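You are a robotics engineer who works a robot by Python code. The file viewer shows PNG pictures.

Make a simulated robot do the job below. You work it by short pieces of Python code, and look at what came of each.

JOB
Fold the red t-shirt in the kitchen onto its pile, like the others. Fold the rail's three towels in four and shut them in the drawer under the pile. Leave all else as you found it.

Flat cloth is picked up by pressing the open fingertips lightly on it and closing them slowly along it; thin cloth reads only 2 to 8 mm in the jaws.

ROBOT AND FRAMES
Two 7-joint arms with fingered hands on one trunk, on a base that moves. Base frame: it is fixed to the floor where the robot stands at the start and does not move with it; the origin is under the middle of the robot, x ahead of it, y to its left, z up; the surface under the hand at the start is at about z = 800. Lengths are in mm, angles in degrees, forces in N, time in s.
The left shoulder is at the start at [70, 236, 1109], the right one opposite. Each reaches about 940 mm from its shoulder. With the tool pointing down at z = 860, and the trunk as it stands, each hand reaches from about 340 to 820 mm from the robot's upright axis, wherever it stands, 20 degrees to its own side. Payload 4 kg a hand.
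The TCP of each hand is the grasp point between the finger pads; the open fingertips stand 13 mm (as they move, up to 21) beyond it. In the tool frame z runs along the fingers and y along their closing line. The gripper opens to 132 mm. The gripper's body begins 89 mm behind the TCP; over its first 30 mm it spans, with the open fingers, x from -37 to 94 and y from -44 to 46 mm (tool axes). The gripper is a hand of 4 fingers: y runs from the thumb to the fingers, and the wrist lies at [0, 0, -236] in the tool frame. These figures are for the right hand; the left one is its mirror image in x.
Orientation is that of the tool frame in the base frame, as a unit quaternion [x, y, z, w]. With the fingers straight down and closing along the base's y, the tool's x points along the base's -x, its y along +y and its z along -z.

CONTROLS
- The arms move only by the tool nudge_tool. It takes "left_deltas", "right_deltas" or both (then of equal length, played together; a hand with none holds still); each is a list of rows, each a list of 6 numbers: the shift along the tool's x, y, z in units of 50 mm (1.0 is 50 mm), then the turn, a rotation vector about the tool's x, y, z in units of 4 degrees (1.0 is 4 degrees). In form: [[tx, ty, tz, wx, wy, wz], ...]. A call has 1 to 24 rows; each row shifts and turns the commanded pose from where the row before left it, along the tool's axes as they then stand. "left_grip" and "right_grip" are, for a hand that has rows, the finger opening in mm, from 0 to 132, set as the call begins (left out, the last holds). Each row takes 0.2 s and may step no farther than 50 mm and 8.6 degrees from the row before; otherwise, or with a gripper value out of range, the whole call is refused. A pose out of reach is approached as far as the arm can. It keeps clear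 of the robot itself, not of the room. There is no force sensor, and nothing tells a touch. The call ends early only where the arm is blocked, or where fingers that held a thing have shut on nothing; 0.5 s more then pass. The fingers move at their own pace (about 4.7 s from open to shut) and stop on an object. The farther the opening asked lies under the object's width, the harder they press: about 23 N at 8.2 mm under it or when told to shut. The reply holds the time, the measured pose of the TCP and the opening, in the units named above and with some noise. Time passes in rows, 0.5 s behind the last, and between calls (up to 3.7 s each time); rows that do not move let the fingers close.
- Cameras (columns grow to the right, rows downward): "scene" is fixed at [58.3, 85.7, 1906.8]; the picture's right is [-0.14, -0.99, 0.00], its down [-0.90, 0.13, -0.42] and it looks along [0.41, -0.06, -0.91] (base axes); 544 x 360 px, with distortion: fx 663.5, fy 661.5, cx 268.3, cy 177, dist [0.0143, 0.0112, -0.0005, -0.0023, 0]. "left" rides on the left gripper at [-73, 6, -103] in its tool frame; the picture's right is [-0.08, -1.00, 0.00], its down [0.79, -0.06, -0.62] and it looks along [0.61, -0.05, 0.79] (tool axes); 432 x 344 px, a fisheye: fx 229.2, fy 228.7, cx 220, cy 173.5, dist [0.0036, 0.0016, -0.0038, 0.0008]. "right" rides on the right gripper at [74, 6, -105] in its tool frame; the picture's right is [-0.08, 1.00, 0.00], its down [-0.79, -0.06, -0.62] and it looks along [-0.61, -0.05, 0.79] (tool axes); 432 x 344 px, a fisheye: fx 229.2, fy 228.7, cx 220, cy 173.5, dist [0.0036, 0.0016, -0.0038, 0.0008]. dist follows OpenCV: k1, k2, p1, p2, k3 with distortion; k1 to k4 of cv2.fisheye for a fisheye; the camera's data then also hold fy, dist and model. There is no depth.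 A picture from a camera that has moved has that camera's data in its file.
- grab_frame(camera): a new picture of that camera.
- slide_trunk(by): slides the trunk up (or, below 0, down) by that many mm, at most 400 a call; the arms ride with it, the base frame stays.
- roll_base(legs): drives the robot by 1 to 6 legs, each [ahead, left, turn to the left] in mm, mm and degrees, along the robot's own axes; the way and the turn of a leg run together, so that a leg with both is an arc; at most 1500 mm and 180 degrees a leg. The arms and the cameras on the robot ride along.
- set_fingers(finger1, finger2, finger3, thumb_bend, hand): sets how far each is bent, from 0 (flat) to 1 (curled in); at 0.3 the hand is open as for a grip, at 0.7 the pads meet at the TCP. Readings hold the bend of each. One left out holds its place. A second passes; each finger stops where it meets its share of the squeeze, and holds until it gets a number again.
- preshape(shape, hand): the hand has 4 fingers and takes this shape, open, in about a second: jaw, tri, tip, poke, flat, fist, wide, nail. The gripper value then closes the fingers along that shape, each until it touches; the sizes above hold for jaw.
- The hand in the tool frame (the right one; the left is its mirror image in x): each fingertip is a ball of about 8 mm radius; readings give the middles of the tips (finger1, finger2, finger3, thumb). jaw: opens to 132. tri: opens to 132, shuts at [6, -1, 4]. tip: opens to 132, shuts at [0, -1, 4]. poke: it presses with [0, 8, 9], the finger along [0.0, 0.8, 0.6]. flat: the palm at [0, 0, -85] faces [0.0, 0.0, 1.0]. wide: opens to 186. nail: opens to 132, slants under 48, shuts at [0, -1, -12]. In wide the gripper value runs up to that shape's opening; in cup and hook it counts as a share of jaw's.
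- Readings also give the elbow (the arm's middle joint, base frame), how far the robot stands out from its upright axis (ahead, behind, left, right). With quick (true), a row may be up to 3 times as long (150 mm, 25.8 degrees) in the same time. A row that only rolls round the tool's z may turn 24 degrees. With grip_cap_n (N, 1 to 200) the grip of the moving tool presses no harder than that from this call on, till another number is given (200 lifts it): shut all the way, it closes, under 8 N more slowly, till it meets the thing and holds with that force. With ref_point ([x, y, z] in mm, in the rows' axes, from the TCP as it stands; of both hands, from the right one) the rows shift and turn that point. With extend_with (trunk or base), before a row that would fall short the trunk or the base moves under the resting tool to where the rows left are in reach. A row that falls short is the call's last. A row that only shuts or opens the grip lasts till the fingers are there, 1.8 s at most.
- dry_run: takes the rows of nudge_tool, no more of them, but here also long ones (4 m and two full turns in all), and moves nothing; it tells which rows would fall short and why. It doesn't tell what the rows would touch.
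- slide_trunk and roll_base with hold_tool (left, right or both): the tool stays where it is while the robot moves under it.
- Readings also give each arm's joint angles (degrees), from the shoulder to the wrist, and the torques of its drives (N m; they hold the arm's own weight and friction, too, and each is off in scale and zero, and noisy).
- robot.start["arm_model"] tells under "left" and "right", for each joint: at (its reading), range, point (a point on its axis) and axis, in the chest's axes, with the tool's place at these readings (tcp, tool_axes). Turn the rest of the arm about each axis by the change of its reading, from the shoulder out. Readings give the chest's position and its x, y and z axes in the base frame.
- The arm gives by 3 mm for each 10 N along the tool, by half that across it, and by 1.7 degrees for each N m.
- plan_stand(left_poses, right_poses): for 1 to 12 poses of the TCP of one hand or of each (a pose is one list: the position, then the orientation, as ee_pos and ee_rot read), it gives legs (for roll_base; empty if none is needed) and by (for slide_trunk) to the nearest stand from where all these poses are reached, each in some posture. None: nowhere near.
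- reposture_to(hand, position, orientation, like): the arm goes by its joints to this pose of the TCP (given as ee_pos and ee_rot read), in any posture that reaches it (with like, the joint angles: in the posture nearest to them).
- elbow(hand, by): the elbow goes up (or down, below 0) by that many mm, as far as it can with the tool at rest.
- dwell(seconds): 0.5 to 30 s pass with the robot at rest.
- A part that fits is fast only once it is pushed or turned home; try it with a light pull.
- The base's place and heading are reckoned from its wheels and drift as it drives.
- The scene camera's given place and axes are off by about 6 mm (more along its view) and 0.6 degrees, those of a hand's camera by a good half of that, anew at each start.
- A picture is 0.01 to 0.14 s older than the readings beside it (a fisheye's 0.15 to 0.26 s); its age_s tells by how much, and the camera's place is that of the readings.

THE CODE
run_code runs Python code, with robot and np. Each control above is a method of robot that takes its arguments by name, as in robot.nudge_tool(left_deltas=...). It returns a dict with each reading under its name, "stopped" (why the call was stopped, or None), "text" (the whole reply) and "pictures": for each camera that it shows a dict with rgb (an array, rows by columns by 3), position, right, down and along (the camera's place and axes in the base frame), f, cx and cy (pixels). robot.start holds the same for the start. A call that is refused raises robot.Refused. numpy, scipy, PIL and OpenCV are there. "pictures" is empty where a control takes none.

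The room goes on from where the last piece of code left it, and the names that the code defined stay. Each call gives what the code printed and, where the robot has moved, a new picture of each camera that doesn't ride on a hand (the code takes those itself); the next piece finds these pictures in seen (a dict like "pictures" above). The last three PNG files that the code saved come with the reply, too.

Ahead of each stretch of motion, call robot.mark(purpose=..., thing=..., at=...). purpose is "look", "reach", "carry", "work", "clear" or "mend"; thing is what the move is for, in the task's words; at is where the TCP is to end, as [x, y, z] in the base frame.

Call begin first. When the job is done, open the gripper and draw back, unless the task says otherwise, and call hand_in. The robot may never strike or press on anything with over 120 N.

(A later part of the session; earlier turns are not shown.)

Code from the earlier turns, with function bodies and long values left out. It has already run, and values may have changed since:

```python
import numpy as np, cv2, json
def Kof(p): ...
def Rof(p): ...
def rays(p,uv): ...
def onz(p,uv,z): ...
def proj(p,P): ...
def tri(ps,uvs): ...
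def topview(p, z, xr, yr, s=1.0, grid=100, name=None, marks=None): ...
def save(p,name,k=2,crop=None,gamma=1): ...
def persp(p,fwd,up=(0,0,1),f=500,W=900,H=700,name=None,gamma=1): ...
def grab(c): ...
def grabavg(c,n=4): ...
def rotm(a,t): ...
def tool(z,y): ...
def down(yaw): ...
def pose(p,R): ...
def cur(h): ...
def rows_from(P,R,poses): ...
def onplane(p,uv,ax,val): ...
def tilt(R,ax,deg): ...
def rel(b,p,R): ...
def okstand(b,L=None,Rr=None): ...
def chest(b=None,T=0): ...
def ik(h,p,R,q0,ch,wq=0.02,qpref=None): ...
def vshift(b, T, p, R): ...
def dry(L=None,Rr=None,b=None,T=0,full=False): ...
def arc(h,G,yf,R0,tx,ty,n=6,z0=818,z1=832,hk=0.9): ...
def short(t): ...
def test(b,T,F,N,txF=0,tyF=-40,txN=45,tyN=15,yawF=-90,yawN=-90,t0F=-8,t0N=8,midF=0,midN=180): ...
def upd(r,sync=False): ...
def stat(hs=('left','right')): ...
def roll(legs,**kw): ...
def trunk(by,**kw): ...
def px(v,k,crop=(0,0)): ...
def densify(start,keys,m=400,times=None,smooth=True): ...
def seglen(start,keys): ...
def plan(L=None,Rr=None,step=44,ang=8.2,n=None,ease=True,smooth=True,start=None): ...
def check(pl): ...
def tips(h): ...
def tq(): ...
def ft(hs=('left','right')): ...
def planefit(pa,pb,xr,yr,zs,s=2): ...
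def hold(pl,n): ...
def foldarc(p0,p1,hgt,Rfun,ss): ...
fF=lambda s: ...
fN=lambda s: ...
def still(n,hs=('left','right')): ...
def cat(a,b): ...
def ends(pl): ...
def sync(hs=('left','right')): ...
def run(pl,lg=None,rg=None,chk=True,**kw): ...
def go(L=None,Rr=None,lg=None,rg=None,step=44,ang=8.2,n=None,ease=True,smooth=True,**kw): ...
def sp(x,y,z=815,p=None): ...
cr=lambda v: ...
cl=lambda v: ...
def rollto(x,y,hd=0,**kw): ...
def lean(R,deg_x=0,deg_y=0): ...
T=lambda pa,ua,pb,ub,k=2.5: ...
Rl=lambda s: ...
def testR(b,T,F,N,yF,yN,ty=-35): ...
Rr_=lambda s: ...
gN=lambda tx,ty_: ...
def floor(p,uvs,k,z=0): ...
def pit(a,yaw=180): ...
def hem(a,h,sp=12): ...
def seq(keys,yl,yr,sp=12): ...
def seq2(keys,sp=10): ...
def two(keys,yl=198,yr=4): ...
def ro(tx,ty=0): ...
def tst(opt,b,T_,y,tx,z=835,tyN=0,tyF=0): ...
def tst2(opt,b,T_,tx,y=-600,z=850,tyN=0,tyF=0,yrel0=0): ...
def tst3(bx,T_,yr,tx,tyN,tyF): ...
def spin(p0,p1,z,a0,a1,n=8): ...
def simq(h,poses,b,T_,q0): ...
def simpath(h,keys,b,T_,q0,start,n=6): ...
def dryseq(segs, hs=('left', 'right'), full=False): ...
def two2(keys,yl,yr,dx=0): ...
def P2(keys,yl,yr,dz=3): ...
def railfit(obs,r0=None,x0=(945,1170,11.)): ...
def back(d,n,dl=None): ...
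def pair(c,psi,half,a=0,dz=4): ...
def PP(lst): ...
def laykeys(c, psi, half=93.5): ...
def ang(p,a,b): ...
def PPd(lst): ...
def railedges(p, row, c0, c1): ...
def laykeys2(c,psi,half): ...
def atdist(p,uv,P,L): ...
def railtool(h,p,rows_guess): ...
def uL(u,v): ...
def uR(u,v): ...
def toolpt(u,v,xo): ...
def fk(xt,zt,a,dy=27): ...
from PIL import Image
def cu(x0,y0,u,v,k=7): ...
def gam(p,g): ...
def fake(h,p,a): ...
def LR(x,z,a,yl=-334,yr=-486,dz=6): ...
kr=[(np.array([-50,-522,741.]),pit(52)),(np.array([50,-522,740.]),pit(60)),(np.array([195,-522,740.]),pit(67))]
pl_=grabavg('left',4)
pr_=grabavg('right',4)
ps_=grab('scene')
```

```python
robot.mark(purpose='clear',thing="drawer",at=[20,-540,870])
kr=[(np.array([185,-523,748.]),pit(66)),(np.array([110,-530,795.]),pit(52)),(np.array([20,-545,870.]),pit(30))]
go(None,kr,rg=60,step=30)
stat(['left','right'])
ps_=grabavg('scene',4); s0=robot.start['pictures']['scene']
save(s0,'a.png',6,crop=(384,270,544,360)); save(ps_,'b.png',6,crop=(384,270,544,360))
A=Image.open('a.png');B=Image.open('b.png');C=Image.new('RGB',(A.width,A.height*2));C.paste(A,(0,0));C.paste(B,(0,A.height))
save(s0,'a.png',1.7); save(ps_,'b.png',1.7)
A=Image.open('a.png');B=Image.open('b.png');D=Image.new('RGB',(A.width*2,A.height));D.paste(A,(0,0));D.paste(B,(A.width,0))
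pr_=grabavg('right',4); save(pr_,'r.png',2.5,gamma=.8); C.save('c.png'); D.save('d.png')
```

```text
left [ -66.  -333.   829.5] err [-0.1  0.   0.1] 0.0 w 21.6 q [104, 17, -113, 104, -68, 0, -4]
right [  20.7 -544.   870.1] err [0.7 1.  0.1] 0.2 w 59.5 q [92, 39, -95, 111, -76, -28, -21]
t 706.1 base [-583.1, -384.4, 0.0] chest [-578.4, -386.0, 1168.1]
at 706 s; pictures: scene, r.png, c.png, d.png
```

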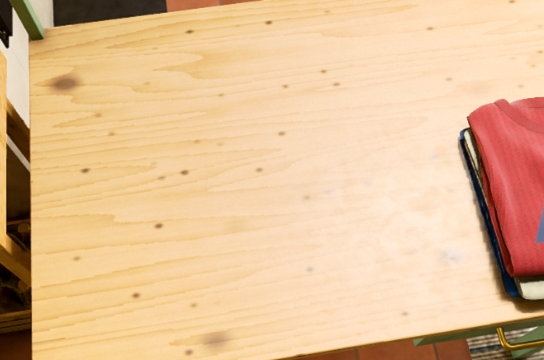

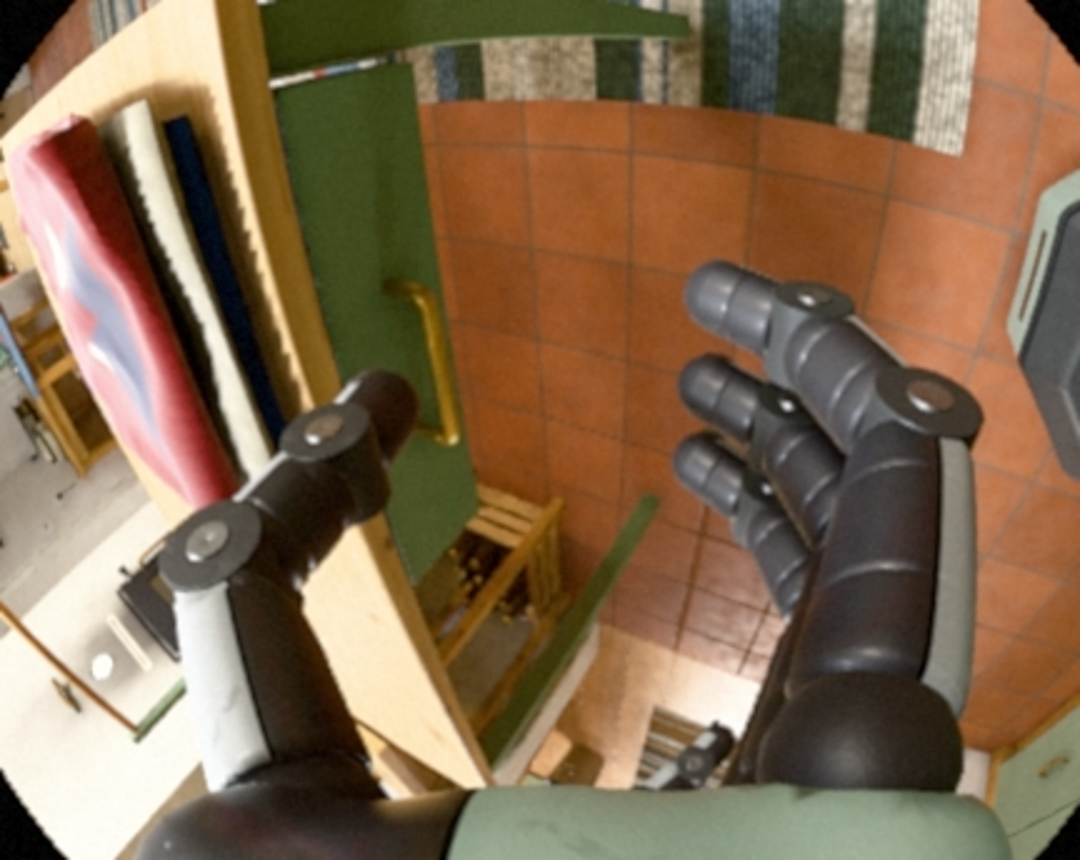

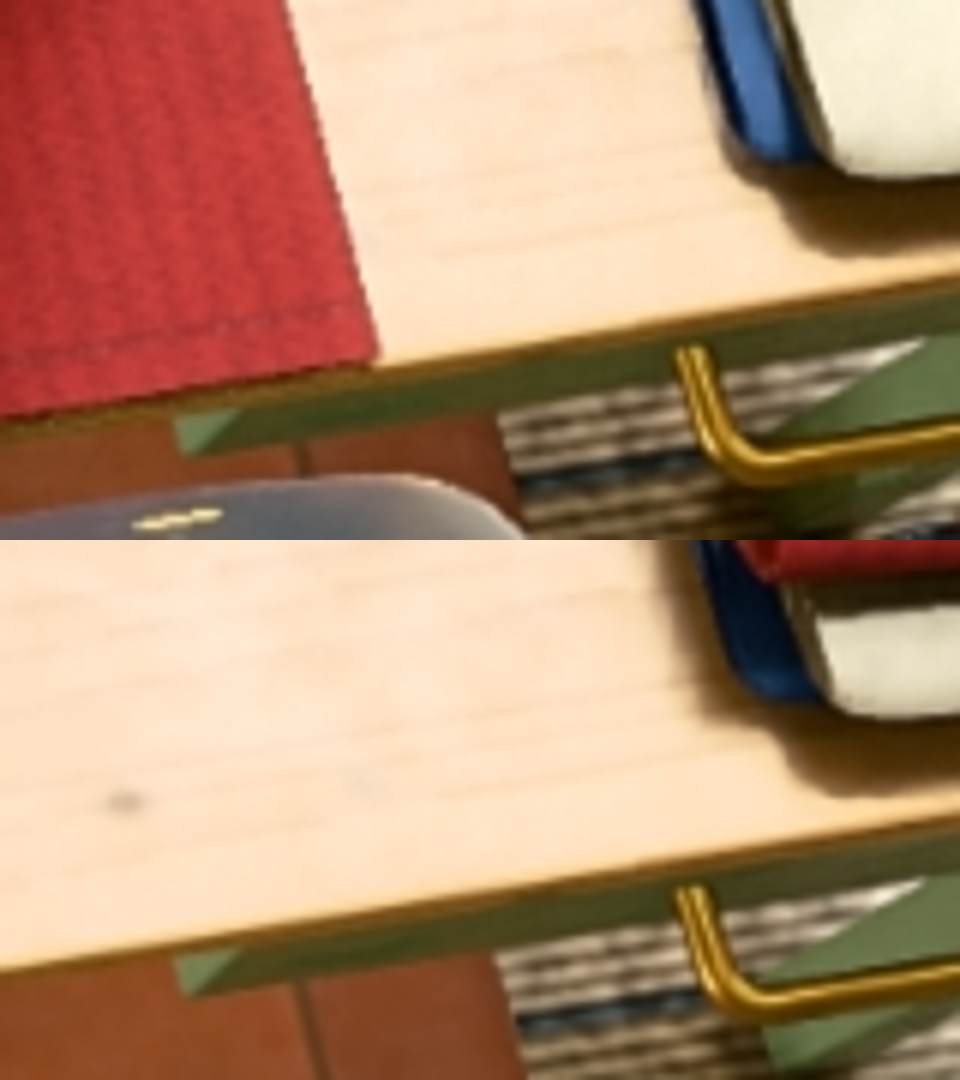

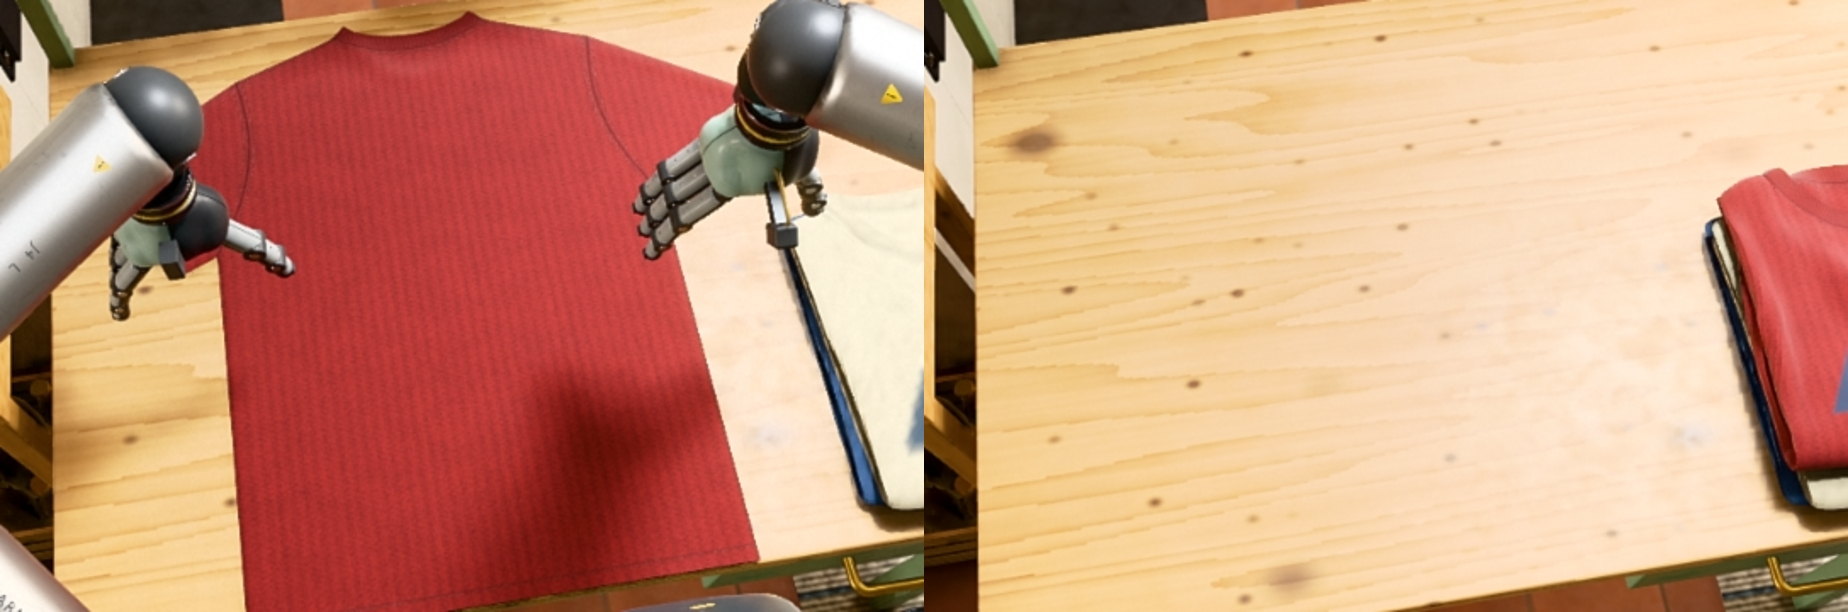

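Request:
hand_in()

```text
Handed in.
```

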